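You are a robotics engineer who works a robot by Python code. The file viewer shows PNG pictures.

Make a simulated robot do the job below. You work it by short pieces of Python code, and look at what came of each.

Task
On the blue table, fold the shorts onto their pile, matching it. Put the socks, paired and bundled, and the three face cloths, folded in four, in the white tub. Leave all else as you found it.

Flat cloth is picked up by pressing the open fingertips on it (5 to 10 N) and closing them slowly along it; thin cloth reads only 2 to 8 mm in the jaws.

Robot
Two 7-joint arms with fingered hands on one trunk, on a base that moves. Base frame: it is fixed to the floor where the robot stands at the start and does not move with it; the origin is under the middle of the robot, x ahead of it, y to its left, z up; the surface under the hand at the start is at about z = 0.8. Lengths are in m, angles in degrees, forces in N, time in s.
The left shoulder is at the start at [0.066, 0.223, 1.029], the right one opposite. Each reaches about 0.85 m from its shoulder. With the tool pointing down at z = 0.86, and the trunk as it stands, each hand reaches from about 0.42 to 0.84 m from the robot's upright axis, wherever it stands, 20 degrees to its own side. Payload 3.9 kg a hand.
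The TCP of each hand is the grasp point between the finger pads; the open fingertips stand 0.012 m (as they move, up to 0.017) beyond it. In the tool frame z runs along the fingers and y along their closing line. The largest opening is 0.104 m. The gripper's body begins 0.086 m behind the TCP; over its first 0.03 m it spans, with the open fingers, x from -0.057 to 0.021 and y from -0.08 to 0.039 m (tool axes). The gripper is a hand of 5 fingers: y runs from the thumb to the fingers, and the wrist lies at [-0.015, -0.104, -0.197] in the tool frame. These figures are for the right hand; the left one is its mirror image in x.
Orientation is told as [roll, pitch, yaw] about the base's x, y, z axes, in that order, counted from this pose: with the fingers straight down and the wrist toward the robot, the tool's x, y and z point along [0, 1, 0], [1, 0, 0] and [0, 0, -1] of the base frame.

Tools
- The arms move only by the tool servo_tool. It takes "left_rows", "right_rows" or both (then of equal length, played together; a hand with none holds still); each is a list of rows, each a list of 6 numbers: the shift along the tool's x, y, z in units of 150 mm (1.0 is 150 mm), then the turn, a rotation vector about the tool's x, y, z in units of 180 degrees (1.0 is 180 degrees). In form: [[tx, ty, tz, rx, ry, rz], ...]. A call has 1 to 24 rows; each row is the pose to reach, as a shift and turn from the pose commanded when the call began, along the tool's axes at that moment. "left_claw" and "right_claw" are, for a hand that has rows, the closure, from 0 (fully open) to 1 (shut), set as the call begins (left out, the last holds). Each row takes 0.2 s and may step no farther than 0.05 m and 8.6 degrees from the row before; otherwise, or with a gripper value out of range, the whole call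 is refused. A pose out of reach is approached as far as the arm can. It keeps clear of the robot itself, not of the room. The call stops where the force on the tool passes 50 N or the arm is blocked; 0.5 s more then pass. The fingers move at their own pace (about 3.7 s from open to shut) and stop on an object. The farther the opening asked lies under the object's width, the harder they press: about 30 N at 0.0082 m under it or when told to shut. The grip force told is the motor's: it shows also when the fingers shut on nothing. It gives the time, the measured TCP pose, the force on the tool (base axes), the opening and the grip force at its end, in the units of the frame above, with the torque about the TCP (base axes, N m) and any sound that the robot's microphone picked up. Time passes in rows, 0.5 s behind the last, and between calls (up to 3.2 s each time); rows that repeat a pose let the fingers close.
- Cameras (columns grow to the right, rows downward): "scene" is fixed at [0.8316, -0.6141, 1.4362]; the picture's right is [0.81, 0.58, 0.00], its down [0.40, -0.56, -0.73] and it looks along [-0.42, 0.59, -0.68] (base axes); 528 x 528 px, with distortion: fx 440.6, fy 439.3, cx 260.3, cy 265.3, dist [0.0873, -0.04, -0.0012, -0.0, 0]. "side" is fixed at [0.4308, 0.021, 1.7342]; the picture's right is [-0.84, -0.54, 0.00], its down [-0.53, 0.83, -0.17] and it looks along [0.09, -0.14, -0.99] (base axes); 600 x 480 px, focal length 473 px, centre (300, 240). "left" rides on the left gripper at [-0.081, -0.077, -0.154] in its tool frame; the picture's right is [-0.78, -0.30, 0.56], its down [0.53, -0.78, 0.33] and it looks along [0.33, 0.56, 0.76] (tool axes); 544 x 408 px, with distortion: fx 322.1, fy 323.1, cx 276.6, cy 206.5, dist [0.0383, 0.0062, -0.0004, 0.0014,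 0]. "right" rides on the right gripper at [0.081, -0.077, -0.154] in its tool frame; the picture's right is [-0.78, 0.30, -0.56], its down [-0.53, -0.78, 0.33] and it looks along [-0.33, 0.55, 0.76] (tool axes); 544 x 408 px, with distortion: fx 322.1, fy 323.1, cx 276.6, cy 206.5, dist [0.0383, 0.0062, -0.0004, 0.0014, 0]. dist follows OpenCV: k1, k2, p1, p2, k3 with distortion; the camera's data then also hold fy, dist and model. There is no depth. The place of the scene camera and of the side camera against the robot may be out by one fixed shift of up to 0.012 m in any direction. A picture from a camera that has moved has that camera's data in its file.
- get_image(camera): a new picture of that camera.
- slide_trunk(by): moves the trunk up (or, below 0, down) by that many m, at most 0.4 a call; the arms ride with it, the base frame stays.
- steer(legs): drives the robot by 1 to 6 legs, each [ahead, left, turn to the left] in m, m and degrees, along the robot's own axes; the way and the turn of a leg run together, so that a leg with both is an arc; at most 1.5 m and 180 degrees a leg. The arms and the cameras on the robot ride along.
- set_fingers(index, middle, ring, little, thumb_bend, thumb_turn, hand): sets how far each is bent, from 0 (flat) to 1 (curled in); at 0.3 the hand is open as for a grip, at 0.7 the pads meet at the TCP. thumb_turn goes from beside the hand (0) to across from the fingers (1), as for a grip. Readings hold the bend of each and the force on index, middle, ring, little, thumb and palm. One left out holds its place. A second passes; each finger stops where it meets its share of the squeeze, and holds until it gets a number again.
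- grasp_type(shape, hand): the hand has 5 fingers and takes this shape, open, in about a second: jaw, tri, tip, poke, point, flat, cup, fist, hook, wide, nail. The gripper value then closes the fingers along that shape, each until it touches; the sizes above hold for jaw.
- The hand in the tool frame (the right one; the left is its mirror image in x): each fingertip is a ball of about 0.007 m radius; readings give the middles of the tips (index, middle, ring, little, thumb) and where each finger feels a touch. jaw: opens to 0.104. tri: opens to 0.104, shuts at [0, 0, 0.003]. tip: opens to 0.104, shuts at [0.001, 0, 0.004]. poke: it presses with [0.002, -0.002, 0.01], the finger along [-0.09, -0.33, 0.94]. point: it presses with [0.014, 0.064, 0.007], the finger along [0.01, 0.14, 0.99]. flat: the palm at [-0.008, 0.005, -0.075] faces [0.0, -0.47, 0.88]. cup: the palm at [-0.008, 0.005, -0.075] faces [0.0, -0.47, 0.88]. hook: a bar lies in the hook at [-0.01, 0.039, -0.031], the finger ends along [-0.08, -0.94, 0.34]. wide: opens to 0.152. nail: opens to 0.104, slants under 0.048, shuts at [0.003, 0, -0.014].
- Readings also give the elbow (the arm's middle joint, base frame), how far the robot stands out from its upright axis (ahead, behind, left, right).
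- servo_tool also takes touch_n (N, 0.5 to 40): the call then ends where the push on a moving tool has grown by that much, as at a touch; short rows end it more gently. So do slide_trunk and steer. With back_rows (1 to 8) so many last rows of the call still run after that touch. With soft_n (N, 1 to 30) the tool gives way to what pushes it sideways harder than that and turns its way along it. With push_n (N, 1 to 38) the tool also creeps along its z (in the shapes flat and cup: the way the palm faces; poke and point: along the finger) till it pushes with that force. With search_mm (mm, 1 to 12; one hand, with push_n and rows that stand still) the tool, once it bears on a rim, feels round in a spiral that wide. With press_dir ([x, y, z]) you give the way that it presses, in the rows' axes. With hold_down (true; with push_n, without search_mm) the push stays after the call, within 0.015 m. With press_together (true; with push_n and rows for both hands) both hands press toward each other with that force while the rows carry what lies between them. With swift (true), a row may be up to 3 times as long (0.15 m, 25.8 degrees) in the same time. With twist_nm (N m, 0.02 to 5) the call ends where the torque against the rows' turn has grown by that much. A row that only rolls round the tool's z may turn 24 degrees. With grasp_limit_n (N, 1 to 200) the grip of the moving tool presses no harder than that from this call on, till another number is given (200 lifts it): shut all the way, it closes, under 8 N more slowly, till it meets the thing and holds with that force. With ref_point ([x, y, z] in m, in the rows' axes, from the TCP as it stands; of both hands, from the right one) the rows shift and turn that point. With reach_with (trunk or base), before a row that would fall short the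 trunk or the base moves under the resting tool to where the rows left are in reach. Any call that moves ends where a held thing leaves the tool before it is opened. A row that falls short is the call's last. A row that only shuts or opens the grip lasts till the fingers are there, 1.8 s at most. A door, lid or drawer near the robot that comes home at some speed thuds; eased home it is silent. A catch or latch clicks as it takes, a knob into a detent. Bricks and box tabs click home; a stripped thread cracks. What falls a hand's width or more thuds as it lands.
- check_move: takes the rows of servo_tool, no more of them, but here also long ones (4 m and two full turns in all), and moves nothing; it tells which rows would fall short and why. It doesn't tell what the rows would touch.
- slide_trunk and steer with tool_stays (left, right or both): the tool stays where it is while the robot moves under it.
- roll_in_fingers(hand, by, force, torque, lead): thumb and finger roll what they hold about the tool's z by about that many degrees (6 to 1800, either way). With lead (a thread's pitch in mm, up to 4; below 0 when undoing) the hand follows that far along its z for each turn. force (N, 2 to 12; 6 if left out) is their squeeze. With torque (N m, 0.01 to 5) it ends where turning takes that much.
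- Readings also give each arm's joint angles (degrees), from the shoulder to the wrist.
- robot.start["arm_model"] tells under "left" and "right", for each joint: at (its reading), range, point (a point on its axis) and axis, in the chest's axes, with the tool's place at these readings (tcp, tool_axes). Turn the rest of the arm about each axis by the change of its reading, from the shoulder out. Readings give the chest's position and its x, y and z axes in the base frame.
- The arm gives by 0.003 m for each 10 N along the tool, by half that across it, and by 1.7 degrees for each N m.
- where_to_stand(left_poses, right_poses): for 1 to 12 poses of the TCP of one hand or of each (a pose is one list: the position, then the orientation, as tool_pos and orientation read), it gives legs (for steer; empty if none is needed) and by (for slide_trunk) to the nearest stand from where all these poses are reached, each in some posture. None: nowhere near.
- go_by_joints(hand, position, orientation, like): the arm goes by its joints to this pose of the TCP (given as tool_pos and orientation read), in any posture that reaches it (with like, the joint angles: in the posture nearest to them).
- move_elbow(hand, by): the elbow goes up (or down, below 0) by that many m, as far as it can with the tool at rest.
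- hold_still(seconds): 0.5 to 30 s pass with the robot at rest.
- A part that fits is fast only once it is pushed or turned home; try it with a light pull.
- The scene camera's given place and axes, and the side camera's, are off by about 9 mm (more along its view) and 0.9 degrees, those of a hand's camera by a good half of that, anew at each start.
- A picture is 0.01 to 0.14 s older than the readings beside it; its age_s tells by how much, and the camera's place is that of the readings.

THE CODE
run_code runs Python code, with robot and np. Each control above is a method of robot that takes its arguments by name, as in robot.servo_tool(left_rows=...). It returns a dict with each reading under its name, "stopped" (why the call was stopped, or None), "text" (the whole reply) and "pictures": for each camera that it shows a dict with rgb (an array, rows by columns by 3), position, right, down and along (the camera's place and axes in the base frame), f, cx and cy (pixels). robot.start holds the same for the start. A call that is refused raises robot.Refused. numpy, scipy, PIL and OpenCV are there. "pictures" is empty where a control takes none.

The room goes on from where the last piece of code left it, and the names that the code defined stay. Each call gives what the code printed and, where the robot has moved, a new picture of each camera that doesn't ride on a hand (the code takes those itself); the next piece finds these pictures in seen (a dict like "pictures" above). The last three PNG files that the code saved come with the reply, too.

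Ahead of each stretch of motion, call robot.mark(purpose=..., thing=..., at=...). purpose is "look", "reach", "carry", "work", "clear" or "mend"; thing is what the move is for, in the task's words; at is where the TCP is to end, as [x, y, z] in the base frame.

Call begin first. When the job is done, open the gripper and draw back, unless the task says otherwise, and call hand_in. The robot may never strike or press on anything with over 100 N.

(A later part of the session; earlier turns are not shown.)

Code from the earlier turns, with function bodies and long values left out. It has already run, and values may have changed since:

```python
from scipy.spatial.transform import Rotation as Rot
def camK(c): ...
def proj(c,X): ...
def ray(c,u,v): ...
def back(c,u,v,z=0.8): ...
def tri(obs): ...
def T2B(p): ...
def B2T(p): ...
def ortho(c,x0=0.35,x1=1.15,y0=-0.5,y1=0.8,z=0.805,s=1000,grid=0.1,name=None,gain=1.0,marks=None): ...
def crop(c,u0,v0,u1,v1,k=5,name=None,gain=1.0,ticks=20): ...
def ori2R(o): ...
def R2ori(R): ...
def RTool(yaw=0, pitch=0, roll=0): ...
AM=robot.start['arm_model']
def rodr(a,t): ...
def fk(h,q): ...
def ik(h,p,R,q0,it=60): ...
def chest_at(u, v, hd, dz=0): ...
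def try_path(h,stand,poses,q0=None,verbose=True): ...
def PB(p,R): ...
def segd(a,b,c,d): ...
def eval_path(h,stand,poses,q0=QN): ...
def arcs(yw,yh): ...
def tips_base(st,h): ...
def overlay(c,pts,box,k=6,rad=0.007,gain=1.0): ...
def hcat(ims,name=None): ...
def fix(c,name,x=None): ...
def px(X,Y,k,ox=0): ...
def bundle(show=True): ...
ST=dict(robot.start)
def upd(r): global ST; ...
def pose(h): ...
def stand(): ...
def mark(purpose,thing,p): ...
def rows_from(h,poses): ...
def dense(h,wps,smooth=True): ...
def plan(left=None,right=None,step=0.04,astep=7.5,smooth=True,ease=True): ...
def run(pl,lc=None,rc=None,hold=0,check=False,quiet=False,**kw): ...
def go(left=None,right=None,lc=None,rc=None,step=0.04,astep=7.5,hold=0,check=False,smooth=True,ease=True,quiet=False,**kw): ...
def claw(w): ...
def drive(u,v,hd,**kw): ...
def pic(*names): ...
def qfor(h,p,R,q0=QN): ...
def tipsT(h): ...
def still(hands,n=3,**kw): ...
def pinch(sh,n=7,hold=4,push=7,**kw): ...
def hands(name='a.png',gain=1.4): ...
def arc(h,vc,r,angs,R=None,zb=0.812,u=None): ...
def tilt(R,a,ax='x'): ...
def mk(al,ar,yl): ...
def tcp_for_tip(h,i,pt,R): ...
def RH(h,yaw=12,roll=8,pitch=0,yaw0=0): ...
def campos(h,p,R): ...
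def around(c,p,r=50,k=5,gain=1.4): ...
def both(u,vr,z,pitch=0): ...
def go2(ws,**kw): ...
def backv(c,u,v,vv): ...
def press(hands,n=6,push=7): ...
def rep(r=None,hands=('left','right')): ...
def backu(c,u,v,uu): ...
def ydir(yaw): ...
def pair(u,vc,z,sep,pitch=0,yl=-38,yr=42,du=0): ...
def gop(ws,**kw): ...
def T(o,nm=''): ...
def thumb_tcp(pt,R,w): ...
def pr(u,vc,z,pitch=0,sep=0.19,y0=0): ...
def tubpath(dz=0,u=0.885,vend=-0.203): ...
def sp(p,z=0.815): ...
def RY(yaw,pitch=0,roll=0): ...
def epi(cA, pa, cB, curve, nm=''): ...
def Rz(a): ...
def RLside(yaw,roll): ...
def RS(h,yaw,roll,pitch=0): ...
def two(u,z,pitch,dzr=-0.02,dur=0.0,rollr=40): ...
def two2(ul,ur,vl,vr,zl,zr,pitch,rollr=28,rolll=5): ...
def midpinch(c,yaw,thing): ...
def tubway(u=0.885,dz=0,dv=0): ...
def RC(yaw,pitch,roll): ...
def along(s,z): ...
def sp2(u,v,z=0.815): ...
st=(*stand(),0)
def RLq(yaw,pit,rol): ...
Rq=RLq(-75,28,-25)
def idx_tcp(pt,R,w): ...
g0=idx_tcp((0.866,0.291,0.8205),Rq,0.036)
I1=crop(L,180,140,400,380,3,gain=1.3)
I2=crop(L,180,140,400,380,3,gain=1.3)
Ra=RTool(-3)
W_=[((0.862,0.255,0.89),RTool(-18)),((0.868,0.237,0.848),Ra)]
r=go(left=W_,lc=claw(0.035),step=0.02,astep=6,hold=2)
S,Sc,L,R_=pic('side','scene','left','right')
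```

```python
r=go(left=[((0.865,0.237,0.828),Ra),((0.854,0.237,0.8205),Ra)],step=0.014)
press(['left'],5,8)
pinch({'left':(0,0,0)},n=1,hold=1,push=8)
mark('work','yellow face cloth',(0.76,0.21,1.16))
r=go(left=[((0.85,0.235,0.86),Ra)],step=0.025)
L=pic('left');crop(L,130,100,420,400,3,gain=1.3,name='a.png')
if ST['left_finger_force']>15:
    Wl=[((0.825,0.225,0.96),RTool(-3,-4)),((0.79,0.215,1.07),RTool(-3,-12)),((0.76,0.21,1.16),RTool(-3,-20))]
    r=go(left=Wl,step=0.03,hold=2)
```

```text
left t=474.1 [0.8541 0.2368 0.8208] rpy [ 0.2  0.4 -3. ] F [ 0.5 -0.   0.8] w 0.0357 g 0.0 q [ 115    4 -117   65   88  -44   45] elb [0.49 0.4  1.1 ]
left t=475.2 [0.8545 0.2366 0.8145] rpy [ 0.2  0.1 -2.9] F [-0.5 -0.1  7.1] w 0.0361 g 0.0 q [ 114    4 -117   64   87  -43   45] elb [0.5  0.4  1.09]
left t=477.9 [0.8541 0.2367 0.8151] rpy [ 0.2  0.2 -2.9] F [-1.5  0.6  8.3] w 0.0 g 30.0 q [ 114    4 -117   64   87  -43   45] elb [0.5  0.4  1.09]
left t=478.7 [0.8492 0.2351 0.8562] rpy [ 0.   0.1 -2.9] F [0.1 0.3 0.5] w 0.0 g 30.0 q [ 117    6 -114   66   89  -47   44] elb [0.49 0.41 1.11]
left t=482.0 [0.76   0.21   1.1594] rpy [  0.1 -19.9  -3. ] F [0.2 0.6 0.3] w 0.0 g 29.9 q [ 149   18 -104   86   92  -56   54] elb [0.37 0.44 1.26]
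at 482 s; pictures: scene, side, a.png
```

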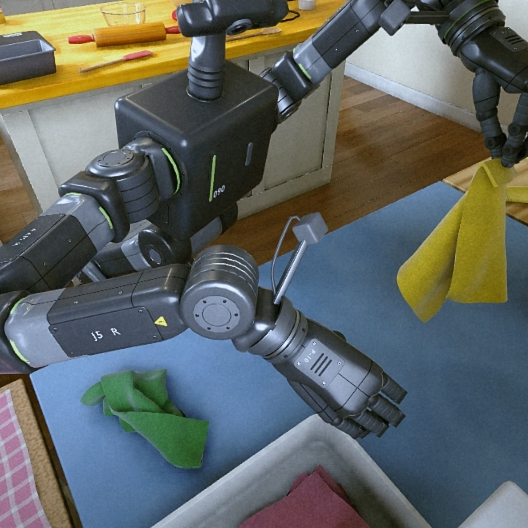

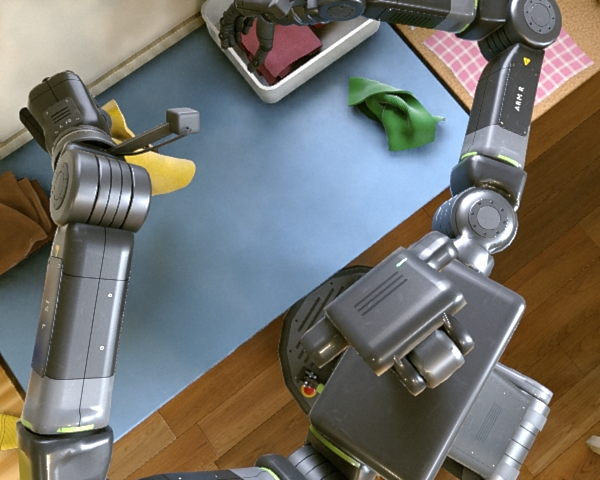

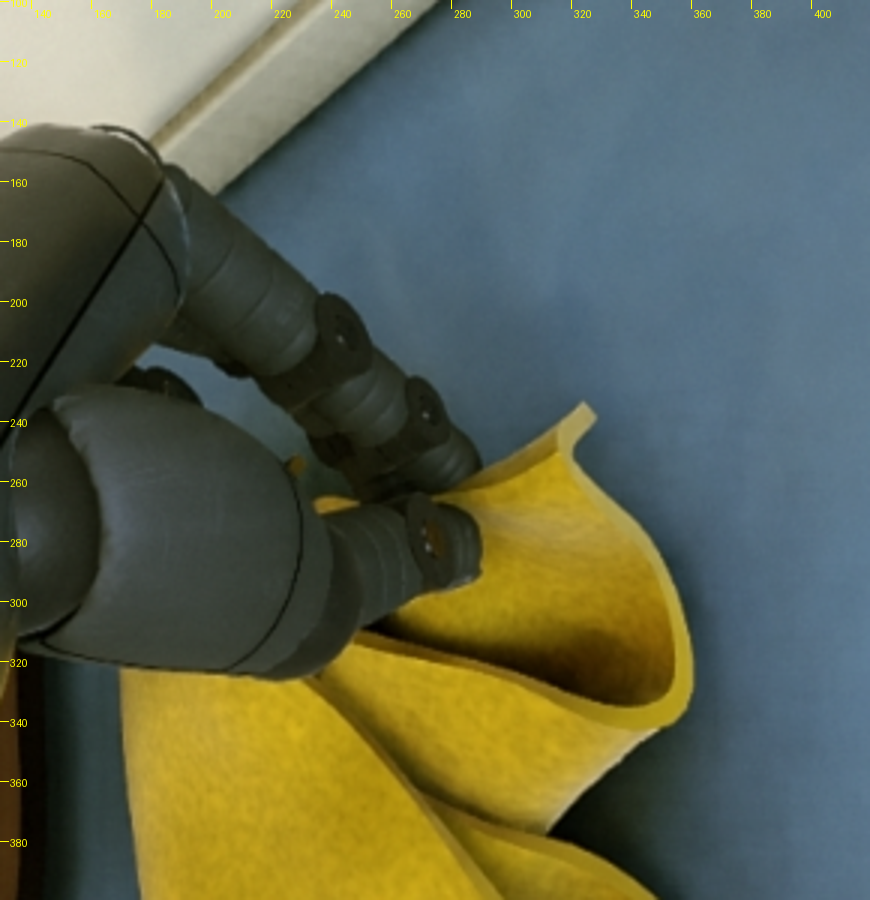

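```python
S,Sc,L,R_=pic('side','scene','left','right')
p=pose('left')[0]-[0,0,0.17]
hcat([around(Sc,p,110,4),around(S,p,100,4,1.1)],'a.png')
hcat([crop(L,0,0,544,408,2,gain=1.3).resize((900,675)),crop(R_,0,0,544,408,2,gain=1.3).resize((900,675))],'b.png')
```

```text
at 483 s; pictures: a.png, b.png
```

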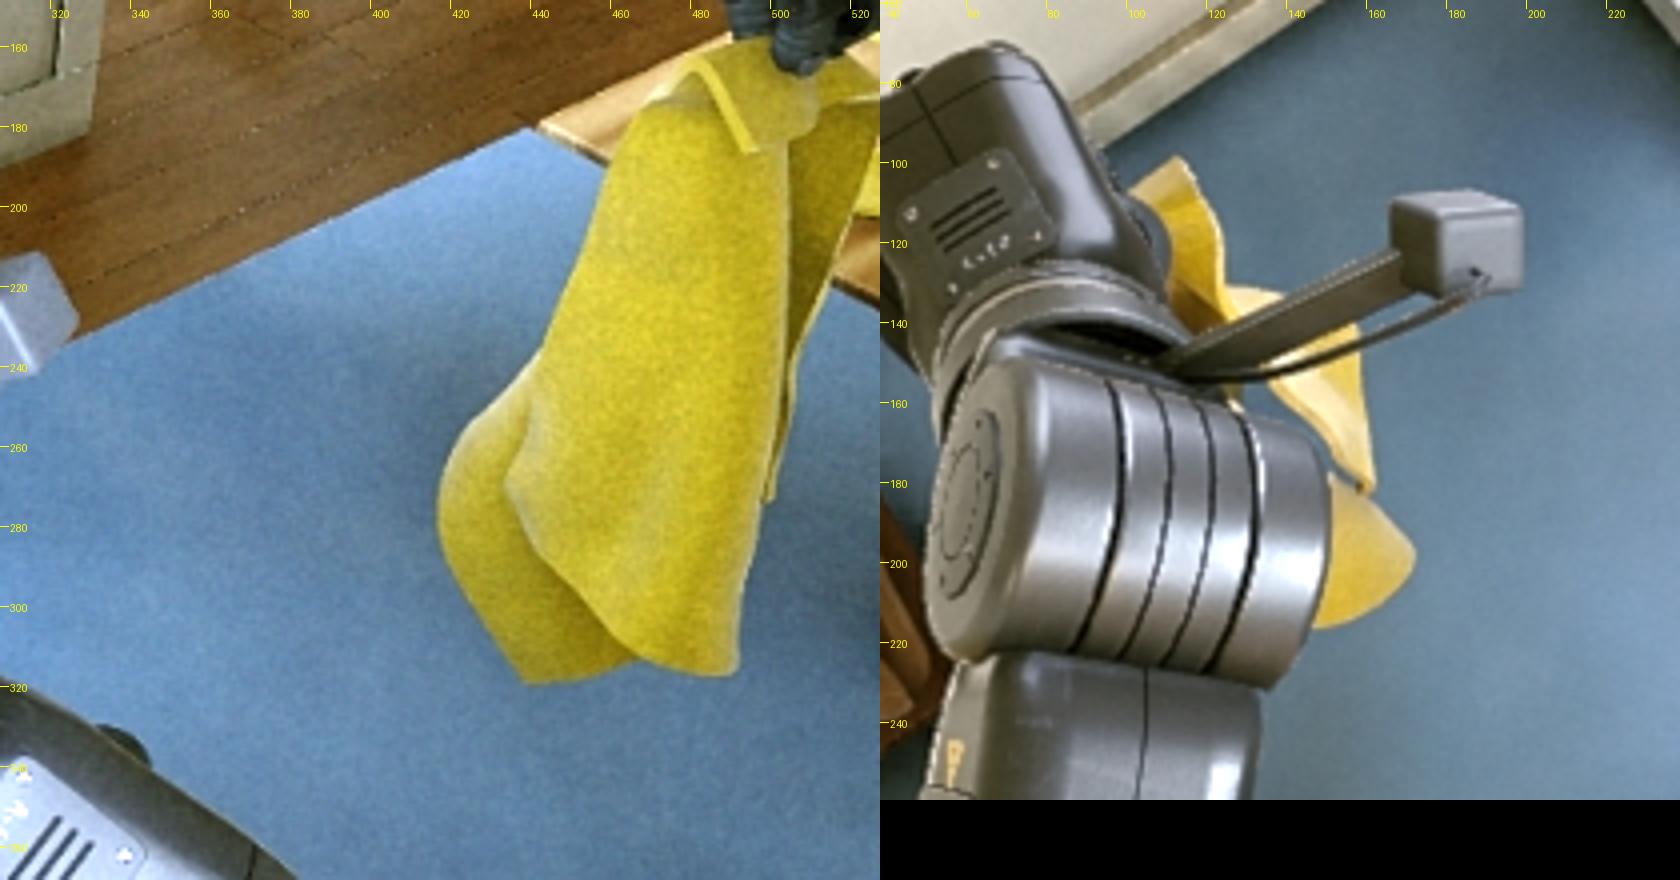

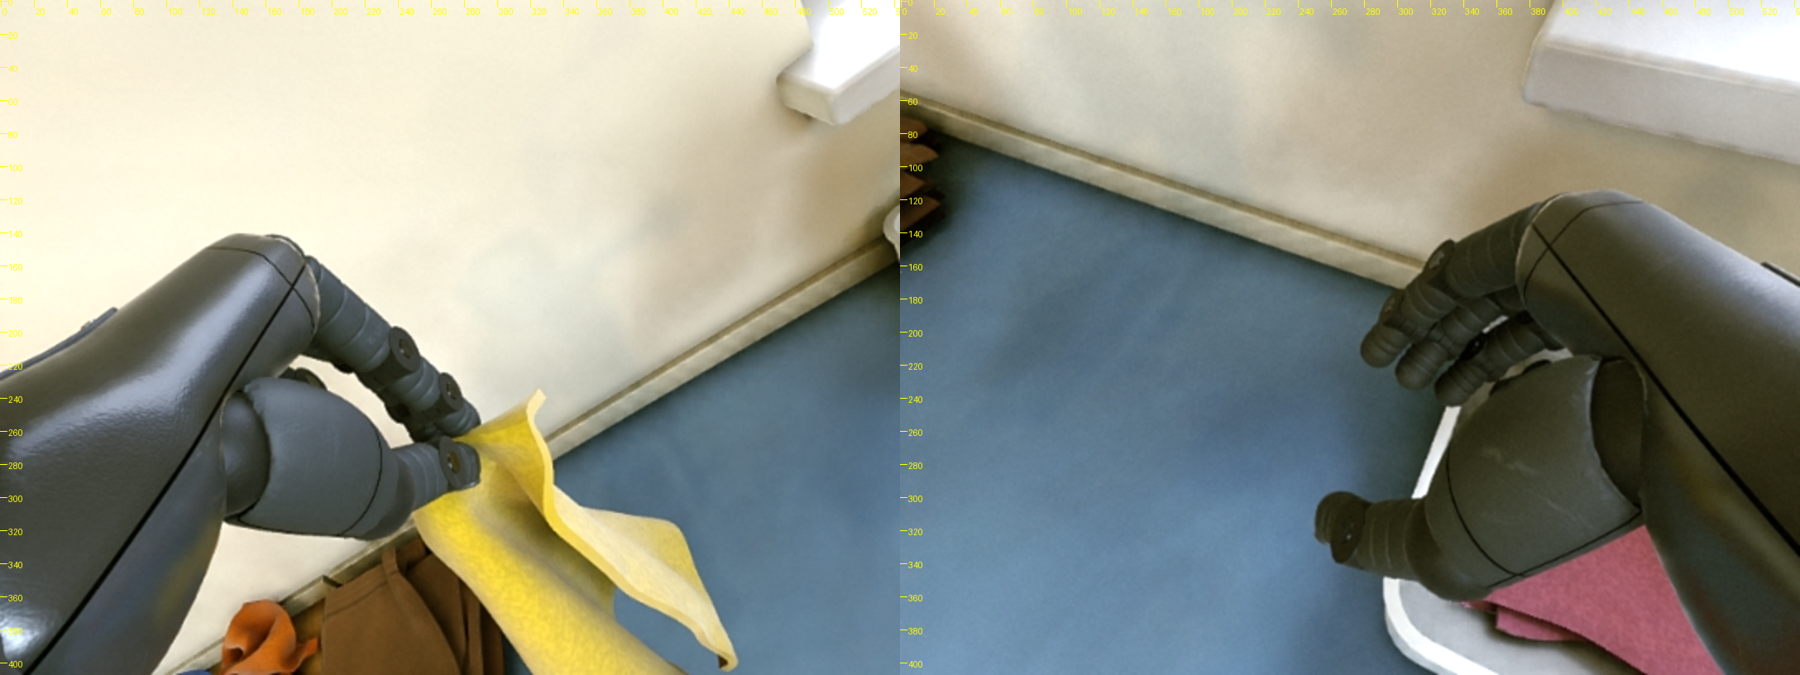

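```python
cB=T([(Sc,434,270),(S,162,181),(L,438,402)],'B')
h_=T([(Sc,490,316),(L,405,315),(S,157,140)],'hinge low')
low=[(162,181),(160,160),(157,140)]
for pa in [(441,284),(452,296),(465,311)]: epi(Sc,pa,S,low,'low edge')
for pa in [(420,372),(385,350),(345,325)]: epi(L,pa,Sc,[(434,270),(440,245),(452,215),(460,188),(468,172)],'side edge')
T([(Sc,417,278),(S,172,198)],'next pleat');T([(Sc,439,319),(S,150,215)],'tip')
print(np.round(pose('left')[0],3))
```

```text
B [0.731 0.201 0.95 ] [[-0.4, 0.5], [-1.5, -2.6], [1.9, 7.2]]
hinge low [0.819 0.185 0.937] [[-15.7, -0.4], [7.8, -1.2], [-15.2, -2.8]]
low edge [0.758 0.182 0.954] err 0.0 [159.8 159. ]
low edge [0.786 0.167 0.961] err 0.8 [157. 140.]
low edge [0.803 0.171 0.941] err 11.7 [157. 140.]
side edge [0.733 0.188 1.019] err 0.8 [441.8 240.5]
side edge [0.733 0.191 1.068] err 0.6 [452.8 212.3]
side edge [0.731 0.193 1.116] err 0.3 [464. 180.]
next pleat [0.705 0.208 0.91 ] [[0.2, -0.0], [0.2, 0.0]]
tip [0.743 0.266 0.8  ] [[2.2, -0.2], [1.9, 0.4]]
[0.76  0.21  1.159]
at 483 s; pictures: none, as the robot has not moved
```

```python
qR=np.array(ST['right_joint angles']);qL=np.array(ST['left_joint angles'])
Rl=RS('left',35,32,-12);pl=np.array([0.77,0.22,1.17])
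Rr=RS('right',-22,70,0);gB=np.array([0.765,0.175,0.98]);pre=gB-Rr[:,2]*0.12
Wl=[((0.765,0.215,1.167),RS('left',16,16,-16)),(pl,Rl)]
Wr=[((0.78,0.0,1.0),RS('right',-8,52,0)),(pre,Rr)]
print(eval_path('left',st,Wl,qL)[0],eval_path('right',st,Wr+[(gB,Rr)],qR)[0],np.round(pre,3))
go(left=Wl,right=Wr,check=True,astep=5)
```

```text
32.52634952503553 -3.4468557877094477 [0.723 0.07  1.021]
right hand would fall short: row 9, 10 (row 9: joint 4 at its end (1 is at the shoulder); short by 0.005 m and 1.0 degrees; the last pose is in reach with the trunk moved by 0.05 m; with reach_with the robot looks for a place from which the rows are in reach)
left fingertips at the last pose, as now bent (base frame): [[0.805, -0.06, 1.17], [0.803, -0.048, 1.164], [0.796, -0.03, 1.155], [0.792, -0.01, 1.158], [0.791, -0.057, 1.165]]
right fingertips at the last pose, as now bent (base frame): [[0.73, -0.192, 1.026], [0.727, -0.197, 1.01], [0.721, -0.205, 0.995], [0.711, -0.219, 0.985], [0.683, -0.155, 1.021]]
at 487 s; pictures: scene, side
```

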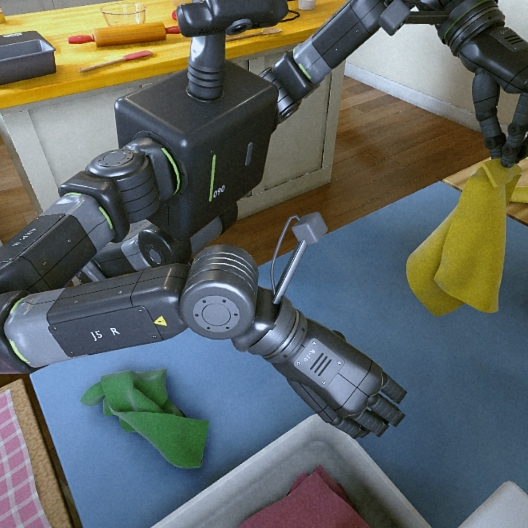

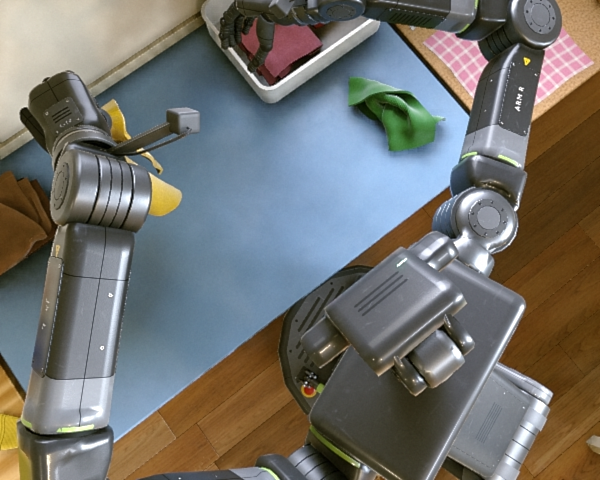

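```python
pl=np.array([0.83,0.25,1.17]);gB=np.array([0.825,0.205,0.98]);pre=gB-Rr[:,2]*0.125
Wl=[((0.795,0.23,1.167),RS('left',16,16,-16)),(pl,Rl)]
Wr=[((0.80,0.02,1.0),RS('right',-8,52,0)),(pre,Rr)]
print(eval_path('left',st,Wl,qL)[0],eval_path('right',st,Wr+[(gB,Rr)],qR)[0],np.round(pre,3))
go(left=Wl,right=Wr,check=True,astep=4)
mark('reach','yellow face cloth',gB)
r=go(left=Wl,right=Wr,astep=4,rc=claw(0.06),hold=3)
```

```text
34.25191836804967 10.941526477200995 [0.781 0.096 1.023]
every row is in reach
left fingertips at the last pose, as now bent (base frame): [[0.871, -0.052, 1.171], [0.87, -0.04, 1.164], [0.863, -0.022, 1.155], [0.858, -0.002, 1.158], [0.858, -0.049, 1.165]]
right fingertips at the last pose, as now bent (base frame): [[0.793, -0.188, 1.027], [0.79, -0.193, 1.011], [0.784, -0.201, 0.997], [0.775, -0.214, 0.987], [0.746, -0.15, 1.022]]
left t=493.4 [0.83   0.2493 1.17  ] rpy [-32.  -12.2  35. ] F [-0.   0.1  0.6] w 0.0 g 29.6 q [ 145   15 -107   73   90  -56   88] elb [0.4  0.43 1.25]
right t=493.4 [0.7806 0.0957 1.0239] rpy [ 70.    0.2 -21.8] F [ 0.4  0.5 -0.4] w 0.0597 g 0.1 q [ 98  62 -75 134  29 -67 150] elb [ 0.6  -0.34  1.03]
at 494 s; pictures: scene, side
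```

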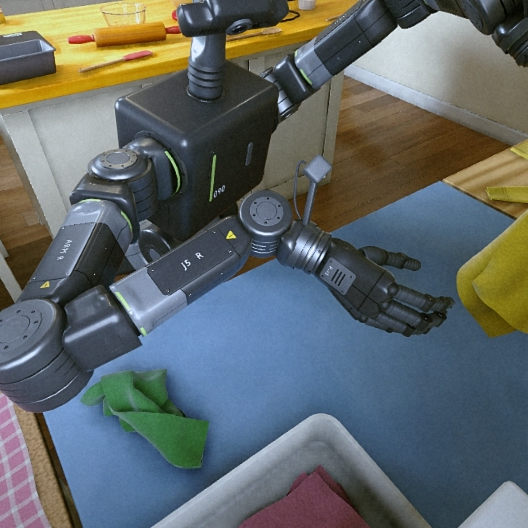

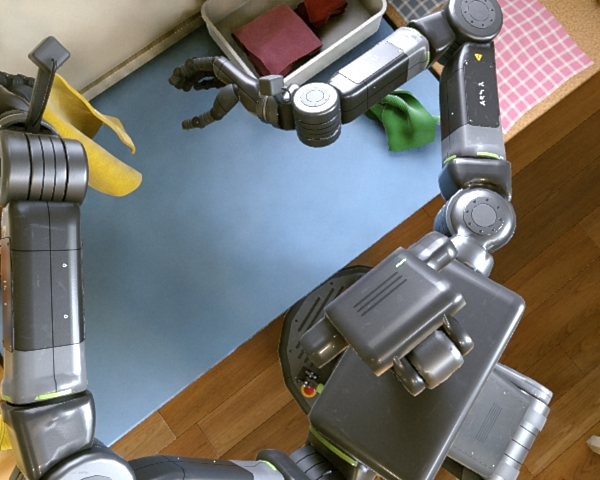

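```python
S,Sc,L,R_=pic('side','scene','left','right')
p=pose('left')[0]-[0,0,0.19]
hcat([around(Sc,p,100,4),around(S,p,90,4,1.1)],'a.png')
hcat([crop(L,0,0,544,408,2,gain=1.3).resize((900,675)),crop(R_,0,0,544,408,2,gain=1.3).resize((900,675))],'b.png')
```

```text
at 495 s; pictures: a.png, b.png
```

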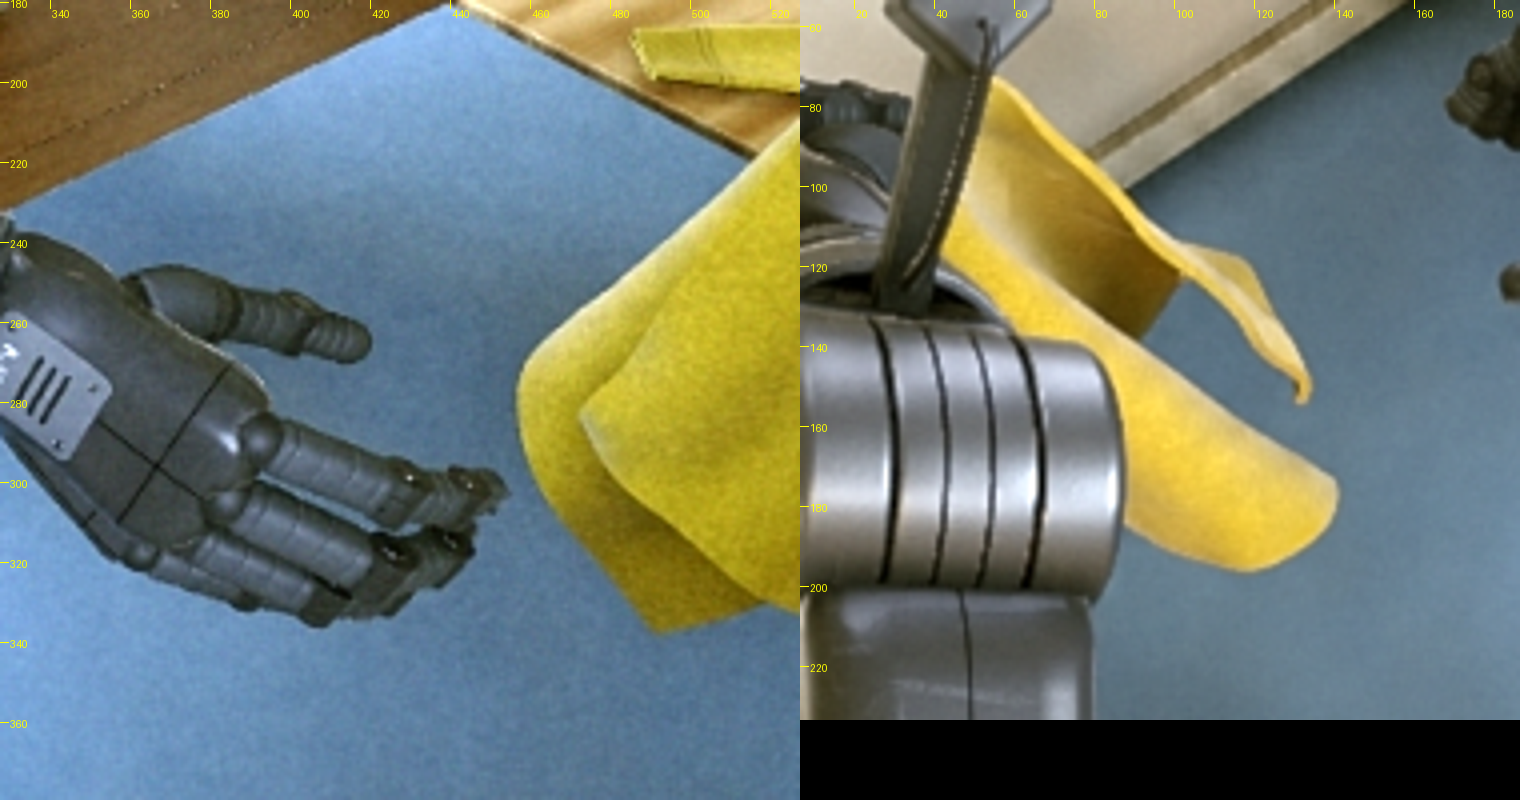

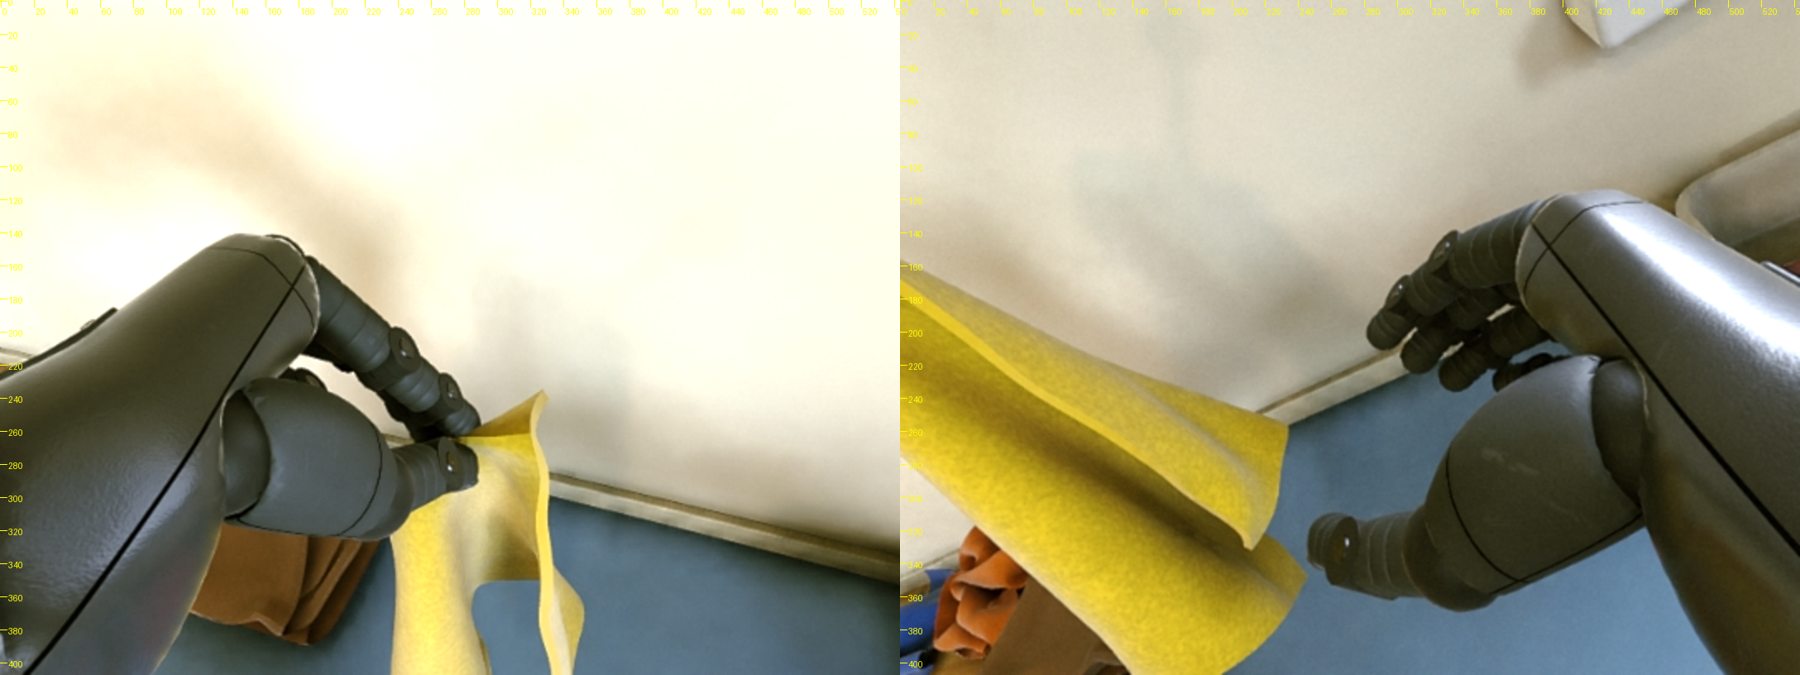

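```python
import inspect
S,Sc,L,R_=pic('side','scene','left','right')
B=T([(Sc,473,283),(S,132,154),(R_,212,331)],'B')
T([(Sc,473,283),(R_,212,331)],'B2');T([(S,132,154),(R_,212,331)],'B3')
T([(S,141,177),(Sc,457,278)],'nose')
hcat([crop(S,80,100,220,240,5,gain=1.2),crop(Sc,400,140,528,340,4,gain=1.2)],'a.png')
crop(R_,0,0,544,408,2,name='b.png',gain=1.3,ticks=40)
crop(L,0,0,544,408,2,name='c.png',gain=1.3,ticks=40)
print(pose('left'),pose('right'),tipsT('right'))
```

```text
B [0.792 0.21  0.961] [[1.2, 2.8], [1.9, -1.9], [-7.7, 5.9]]
B2 [0.791 0.2   0.969] [[-1.8, 1.8], [-4.5, -0.8]]
B3 [0.8   0.215 0.948] [[-0.8, -1.3], [0.2, 3.2]]
nose [0.757 0.227 0.94 ] [[0.1, 0.0], [0.1, -0.0]]
(array([0.82995161, 0.24926192, 1.17      ]), array([[-0.3946876 ,  0.80065223,  0.45075238],
       [ 0.75891234,  0.56062273, -0.33129176],
       [-0.51795151,  0.2113248 , -0.82889569]])) (array([0.78064739, 0.09565093, 1.0239    ]), array([[ 0.13006084,  0.92848017,  0.34786312],
       [ 0.31634272, -0.37136557,  0.87293465],
       [ 0.9396869 , -0.00349065, -0.34201806]])) [[0.81733266 0.08716266 1.02785226]
 [0.8153273  0.08202479 1.01240684]
 [0.81174236 0.07320328 0.99735596]
 [0.8083762  0.05679675 0.98802082]
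 [0.74634825 0.11223987 1.0219985 ]]
at 497 s; pictures: a.png, b.png, c.png
```

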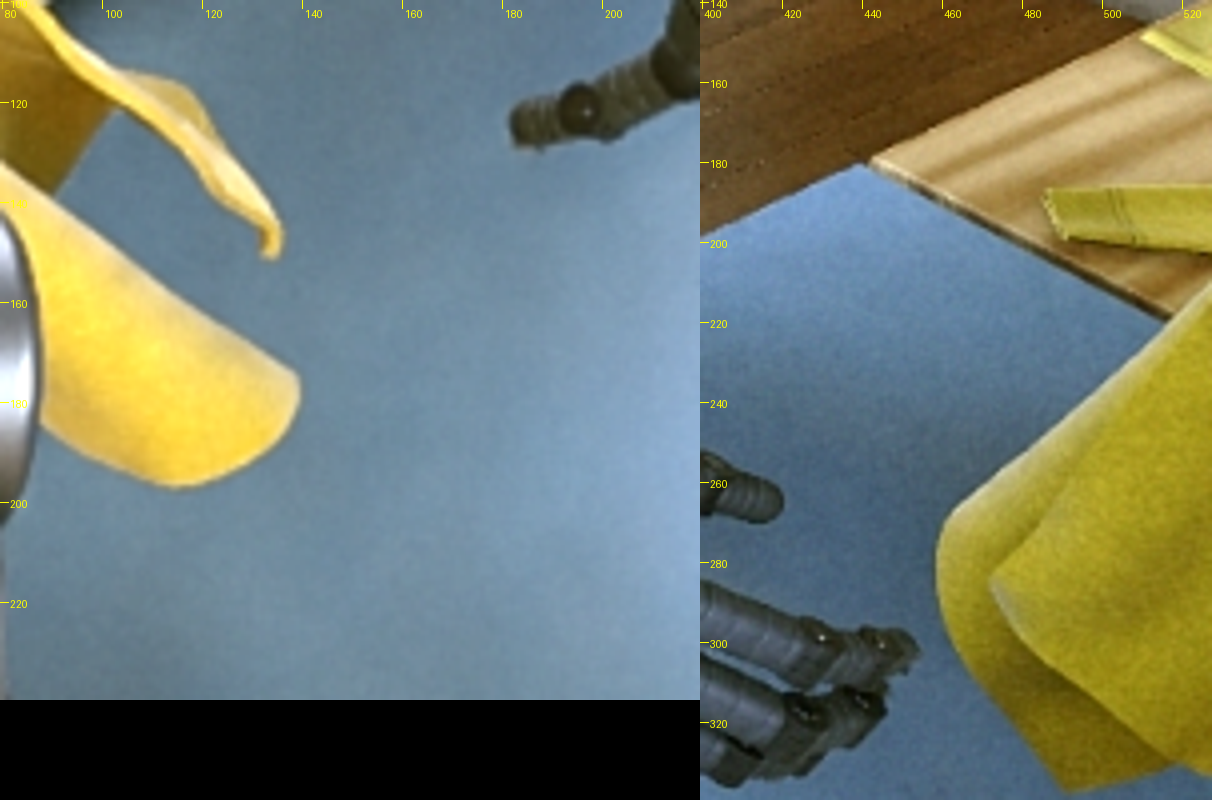

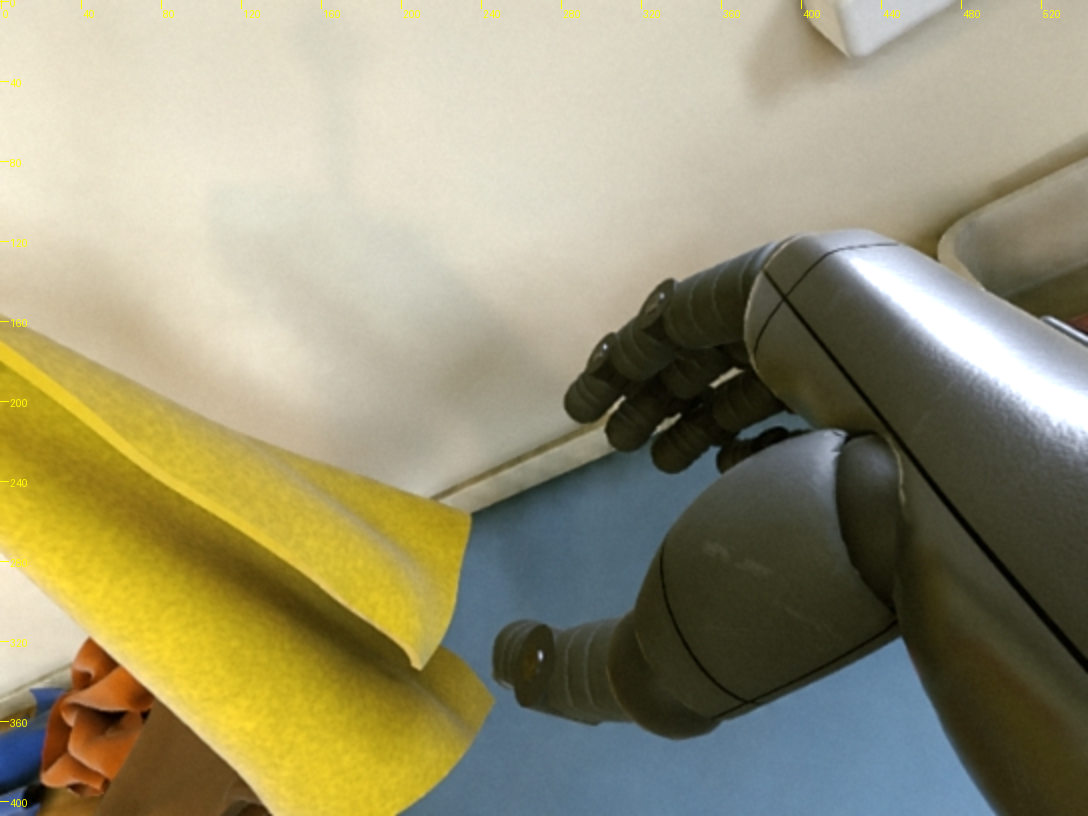

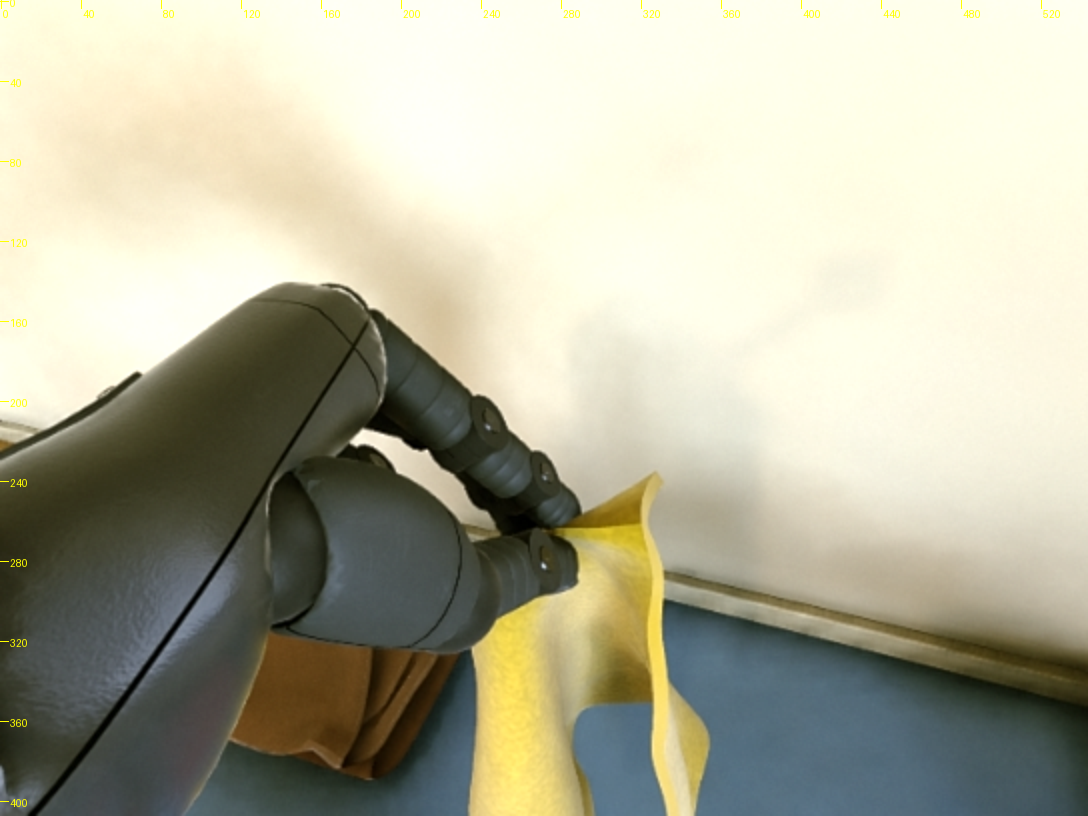

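```python
B=T([(Sc,473,285),(S,133,151),(R_,210,333)],'B')
T([(Sc,473,285),(R_,210,333)],'B2');T([(S,133,151),(R_,210,333)],'B3');T([(S,133,151),(Sc,473,285)],'B4')
sideS=[(133,151),(131,146),(121,139),(115,127),(100,116),(86,100),(70,80)]
for px in [(195,315),(170,298),(140,277),(100,250),(75,234),(30,196)]:
    epi(R_,px,S,sideS,'side %s'%(px,))
botSc=[(473,285),(478,295),(485,303),(505,320),(527,333)]
for px in [(220,320),(228,300),(231,280),(235,257)]:
    epi(R_,px,Sc,botSc,'bot %s'%(px,))
botS=[(133,151),(135,146),(123,128),(117,117),(104,114)]
for px in [(220,320),(228,300),(231,280),(235,257)]:
    epi(R_,px,S,botS,'botS %s'%(px,))
print('S cam',B2T(S['position']))
# calibration check with right fingertips
for cam,n in [(S,'S'),(Sc,'Sc'),(R_,'R')]:
    print(n,np.round(proj(cam,T2B(tipsT('right'))),1).tolist())
hcat([crop(S,0,20,240,260,4,gain=1.2),crop(Sc,328,40,528,360,3,gain=1.2)],'a.png')
```

```text
B [0.793 0.208 0.962] [[0.9, 1.4], [1.5, -0.3], [-4.0, 1.6]]
B2 [0.792 0.203 0.965] [[-0.9, 0.9], [-2.3, -0.4]]
B3 [0.797 0.211 0.955] [[0.0, 0.0], [-0.0, -0.0]]
B4 [0.791 0.209 0.964] [[0.9, 0.3], [1.2, -0.1]]
side (195, 315) [0.804 0.21  0.976] err 0.4 [127.  143.2]
side (170, 298) [0.806 0.211 1.002] err 0.0 [119.8 136.6]
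side (140, 277) [0.804 0.206 1.035] err 0.4 [115.3 127.6]
side (100, 250) [0.81  0.211 1.066] err 0.3 [103.  118.2]
side (75, 234) [0.811 0.211 1.083] err 0.5 [ 97.2 112.8]
side (30, 196) [0.817 0.211 1.115] err 0.7 [85.2 99. ]
bot (220, 320) [0.813 0.211 0.945] err 0.0 [484.3 302.2]
bot (228, 300) [0.845 0.221 0.927] err 2.1 [505. 320.]
bot (231, 280) [0.85  0.202 0.946] err 0.8 [505. 320.]
bot (235, 257) [0.852 0.179 0.97 ] err 0.0 [502.  317.4]
botS (220, 320) [0.807 0.203 0.954] err 0.5 [133.8 144.2]
botS (228, 300) [0.829 0.202 0.947] err 0.4 [128.4 136.1]
botS (231, 280) [0.849 0.201 0.948] err 0.3 [122.4 126.9]
botS (235, 257) [0.882 0.204 0.942] err 0.0 [111.8 115.8]
S cam [0.39291098 0.16715808 1.72881467]
S [[174.5, 80.4], [180.2, 84.3], [187.9, 87.4], [198.3, 86.1], [188.2, 124.0]]
Sc [[446.7, 301.9], [439.1, 311.0], [428.9, 320.2], [416.1, 329.0], [413.1, 265.0]]
R [[290.7, 199.9], [310.8, 214.1], [335.2, 226.7], [366.7, 229.2], [259.3, 327.6]]
at 497 s; pictures: a.png
```

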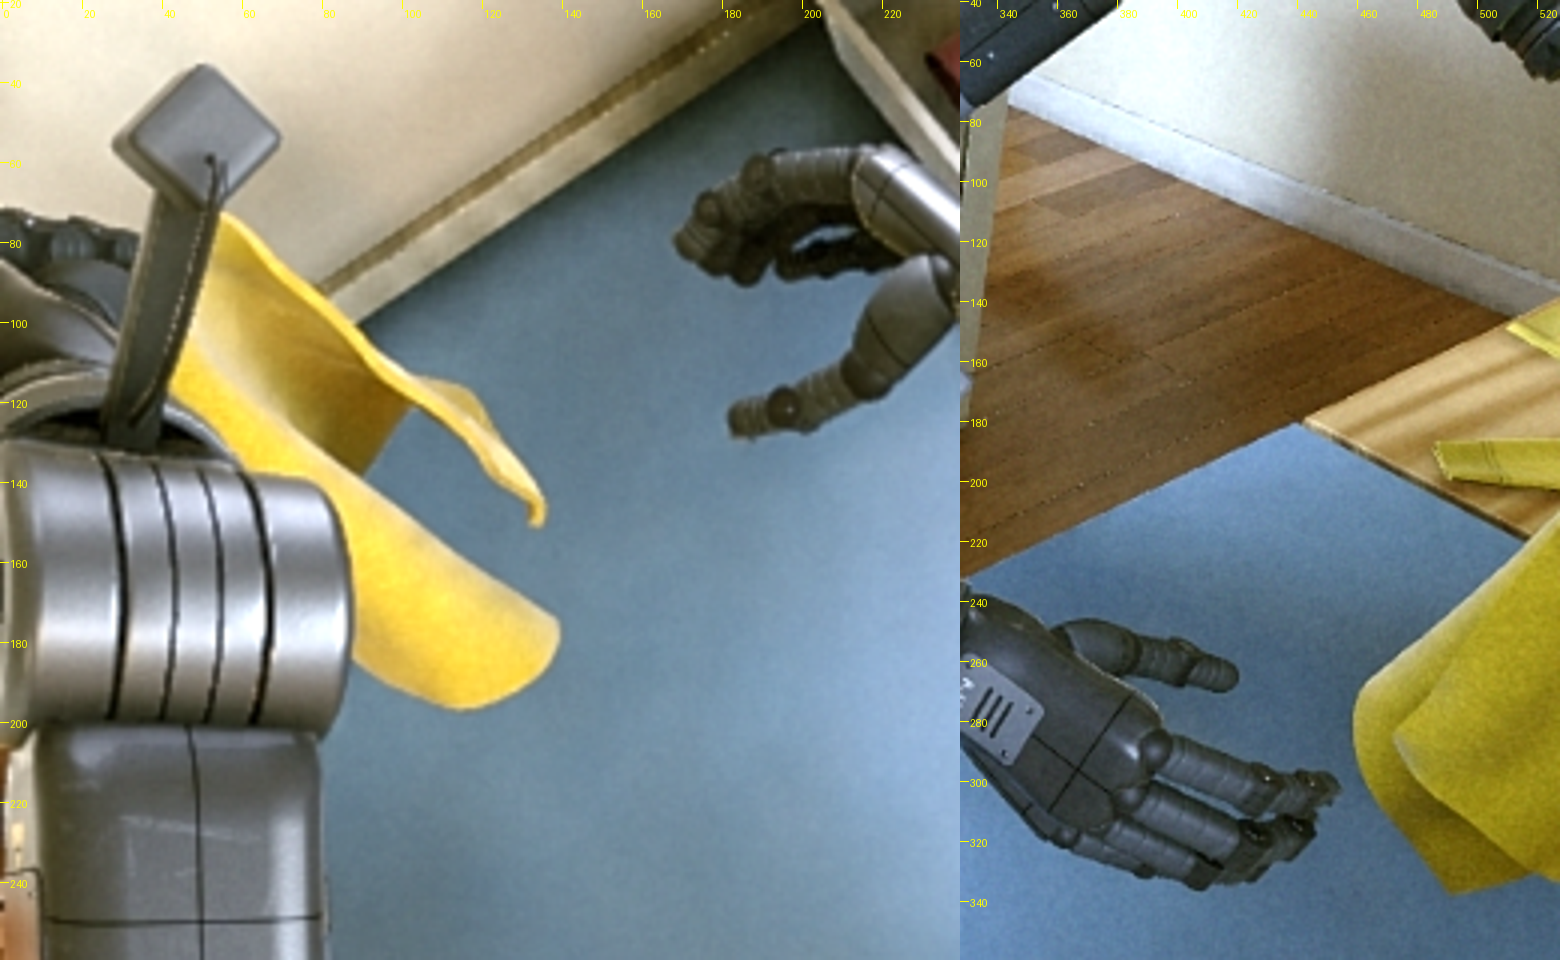

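```python
for h in ['left','right']:
    m=robot.start['arm_model'][h]
    js=m['joints'] if 'joints' in m else m
    try: print(h,[j['range'] for j in js])
    except Exception as ex: print(m.keys())
print([k for k in ST.keys()])
print(ST.get('left_joints'),ST.get('right_joints'))
print(stand())
```

```text
dict_keys(['at', 'range', 'point', 'axis', 'slides', 'tcp', 'tool_axes', '_a', '_p', '_r'])
dict_keys(['at', 'range', 'point', 'axis', 'slides', 'tcp', 'tool_axes', '_a', '_p', '_r'])
['stopped', 'text', 'time', 'left_tool_pos', 'left_orientation', 'left_contact_force', 'left_moment', 'left_gripper_width', 'left_finger_force', 'left_shape', 'left_bend', 'left_finger forces', 'left_fingertips', 'left_joint angles', 'left_elbow', 'right_tool_pos', 'right_orientation', 'right_contact_force', 'right_moment', 'right_gripper_width', 'right_finger_force', 'right_shape', 'right_bend', 'right_finger forces', 'right_fingertips', 'right_joint angles', 'right_elbow', 'trunk travel left (down, up)', 'robot x, y, heading', 'stands out', 'chest position', 'chest axes', 'pictures', 'arm_model', "left joints allow a turn about the tool's z of", "right joints allow a turn about the tool's z of", 'left_mean force', 'right_mean force', 'stopped in row 6 (right hand)', 'stopped in row 4 (right hand)', 'right_touch', 'stopped in row 3 (right hand)', 'left_touch', 'left_still pressing with', 'stopped in row 2 (right hand)']
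None None
(np.float64(0.2058431789164568), np.float64(0.05192808193615046), 19.7)
at 497 s; pictures: none, as the robot has not moved
```

```python
print(AM['left']['_r'].tolist());print(AM['right']['_r'].tolist())
ql=np.array(ST['left_joint angles']);qr=np.array(ST['right_joint angles']);print(ql,qr)
print(ST['chest position'],ST['trunk travel left (down, up)'])
st=(0.2058,0.0519,19.7,0)
pl0,Rl0=pose('left');pr0,Rr0=pose('right')
def interp(p0,R0_,p1,R1,n=5):
    rv=Rot.from_matrix(R1@R0_.T).as_rotvec()
    return [(np.array(p0)+(np.array(p1)-np.array(p0))*t,Rot.from_rotvec(rv*t).as_matrix()@R0_) for t in np.linspace(0,1,n+1)]
for pos in [(0.83,0.249,1.17),(0.80,0.20,1.16),(0.80,0.30,1.16)]:
  for roll,pitch in [(32,-12),(45,-12),(60,-12)]:
    o=[]
    for yaw in [45,55,65,75,85]:
        m,_,qs=eval_path('left',st,interp(pl0,Rl0,pos,RS('left',yaw,roll,pitch)),ql)
        o.append(round(float(m),1))
    print('L',pos,roll,pitch,o)
for pos in [(0.82,0.20,0.985),(0.80,0.15,0.975),(0.86,0.2,0.985)]:
  for roll,pitch in [(50,0),(70,0),(90,0),(70,-20),(70,20)]:
    o=[]
    for yaw in [-20,-30,-40,-50,-60]:
        m,_,qs=eval_path('right',st,interp(pr0,Rr0,pos,RS('right',yaw,roll,pitch)),qr)
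        o.append(round(float(m),1))
    print('R',pos,roll,pitch,o)
```

```text
[[-66.0, 170.0], [-23.0, 147.0], [-147.0, 147.0], [2.0, 144.0], [-164.0, 164.0], [-115.0, 115.0], [-172.0, 172.0]]
[[-66.0, 170.0], [-23.0, 147.0], [-147.0, 147.0], [2.0, 144.0], [-164.0, 164.0], [-115.0, 115.0], [-172.0, 172.0]]
[ 144.6   14.7 -107.3   73.2   89.8  -55.7   88.4] [ 97.5  62.3 -75.  134.1  29.  -67.  149.6]
[0.2437, -0.0204, 1.0386] [-0.158, 0.233]
L (0.83, 0.249, 1.17) 32 -12 [34.4, 28.4, 22.5, 17.2, 11.3]
L (0.83, 0.249, 1.17) 45 -12 [35.7, 34.0, 26.4, 19.6, 13.9]
L (0.83, 0.249, 1.17) 60 -12 [35.7, 35.7, 30.0, 20.9, 13.4]
L (0.8, 0.2, 1.16) 32 -12 [30.5, 24.2, 18.5, 13.3, 8.4]
L (0.8, 0.2, 1.16) 45 -12 [35.7, 28.5, 21.2, 14.9, 9.6]
L (0.8, 0.2, 1.16) 60 -12 [35.7, 32.7, 22.6, 14.1, 7.3]
L (0.8, 0.3, 1.16) 32 -12 [34.2, 27.8, 21.6, 16.0, 11.0]
L (0.8, 0.3, 1.16) 45 -12 [35.7, 34.0, 25.8, 18.5, 12.4]
L (0.8, 0.3, 1.16) 60 -12 [35.7, 35.7, 30.4, 20.4, 11.8]
R (0.82, 0.2, 0.985) 50 0 [11.0, 11.0, 7.8, -1.5, -2.8]
R (0.82, 0.2, 0.985) 70 0 [11.0, 11.0, 11.0, 11.0, 7.0]
R (0.82, 0.2, 0.985) 90 0 [11.0, 11.0, 11.0, 11.0, 11.0]
R (0.82, 0.2, 0.985) 70 -20 [11.0, 11.0, 11.0, 11.0, 9.9]
R (0.82, 0.2, 0.985) 70 20 [11.0, 11.0, 11.0, 9.0, 5.5]
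R (0.8, 0.15, 0.975) 50 0 [11.0, 11.0, 5.6, -2.0, -3.1]
R (0.8, 0.15, 0.975) 70 0 [11.0, 11.0, 11.0, 10.1, 4.6]
R (0.8, 0.15, 0.975) 90 0 [11.0, 11.0, 10.5, 10.2, 10.0]
R (0.8, 0.15, 0.975) 70 -20 [11.0, 11.0, 10.9, 10.7, 8.0]
R (0.8, 0.15, 0.975) 70 20 [11.0, 11.0, 11.0, 5.4, 2.6]
R (0.86, 0.2, 0.985) 50 0 [11.0, 11.0, 11.0, 5.5, -2.3]
R (0.86, 0.2, 0.985) 70 0 [11.0, 11.0, 11.0, 11.0, 11.0]
R (0.86, 0.2, 0.985) 90 0 [11.0, 11.0, 11.0, 11.0, 11.0]
R (0.86, 0.2, 0.985) 70 -20 [11.0, 11.0, 11.0, 11.0, 11.0]
R (0.86, 0.2, 0.985) 70 20 [11.0, 11.0, 11.0, 11.0, 10.7]
at 497 s; pictures: none, as the robot has not moved
```

```python
Rg=RS('right',-57,80,0)
G=np.array([0.827,0.206,0.975])
pre=G-0.055*Rg[:,2]
print(pre,eval_path('right',st,interp(pr0,Rr0,pre,Rg)+[(G,Rg)],qr)[0])
mark('reach','yellow face cloth',G)
go(right=[(pre,Rg)],rc=claw(0.04),step=0.03,astep=6)
S,Sc,L,R_=pic('side','scene','left','right')
hcat([crop(S,60,80,260,280,4,gain=1.2),crop(Sc,368,180,528,380,4,gain=1.2)],'a.png')
crop(R_,0,0,544,408,2,name='b.png',gain=1.3,ticks=40)
print(tipsT('right'))
```

```text
[0.78157389 0.17649994 0.98455065] 10.292257649570445
right t=499.4 [0.782  0.1771 0.9842] rpy [ 80.2  -0.1 -57.3] F [ 0.2  0.4 -0.2] w 0.0407 g 0.0 q [  69   15  -62  118  -27 -115  146] elb [ 0.63 -0.1   0.87]
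[[0.80053358 0.15713945 0.98939686]
 [0.79832343 0.15580475 0.97269225]
 [0.79285256 0.15119019 0.95687089]
 [0.78290549 0.14192571 0.94406483]
 [0.76892817 0.20207684 0.98351133]]
at 500 s; pictures: scene, side, a.png, b.png
```

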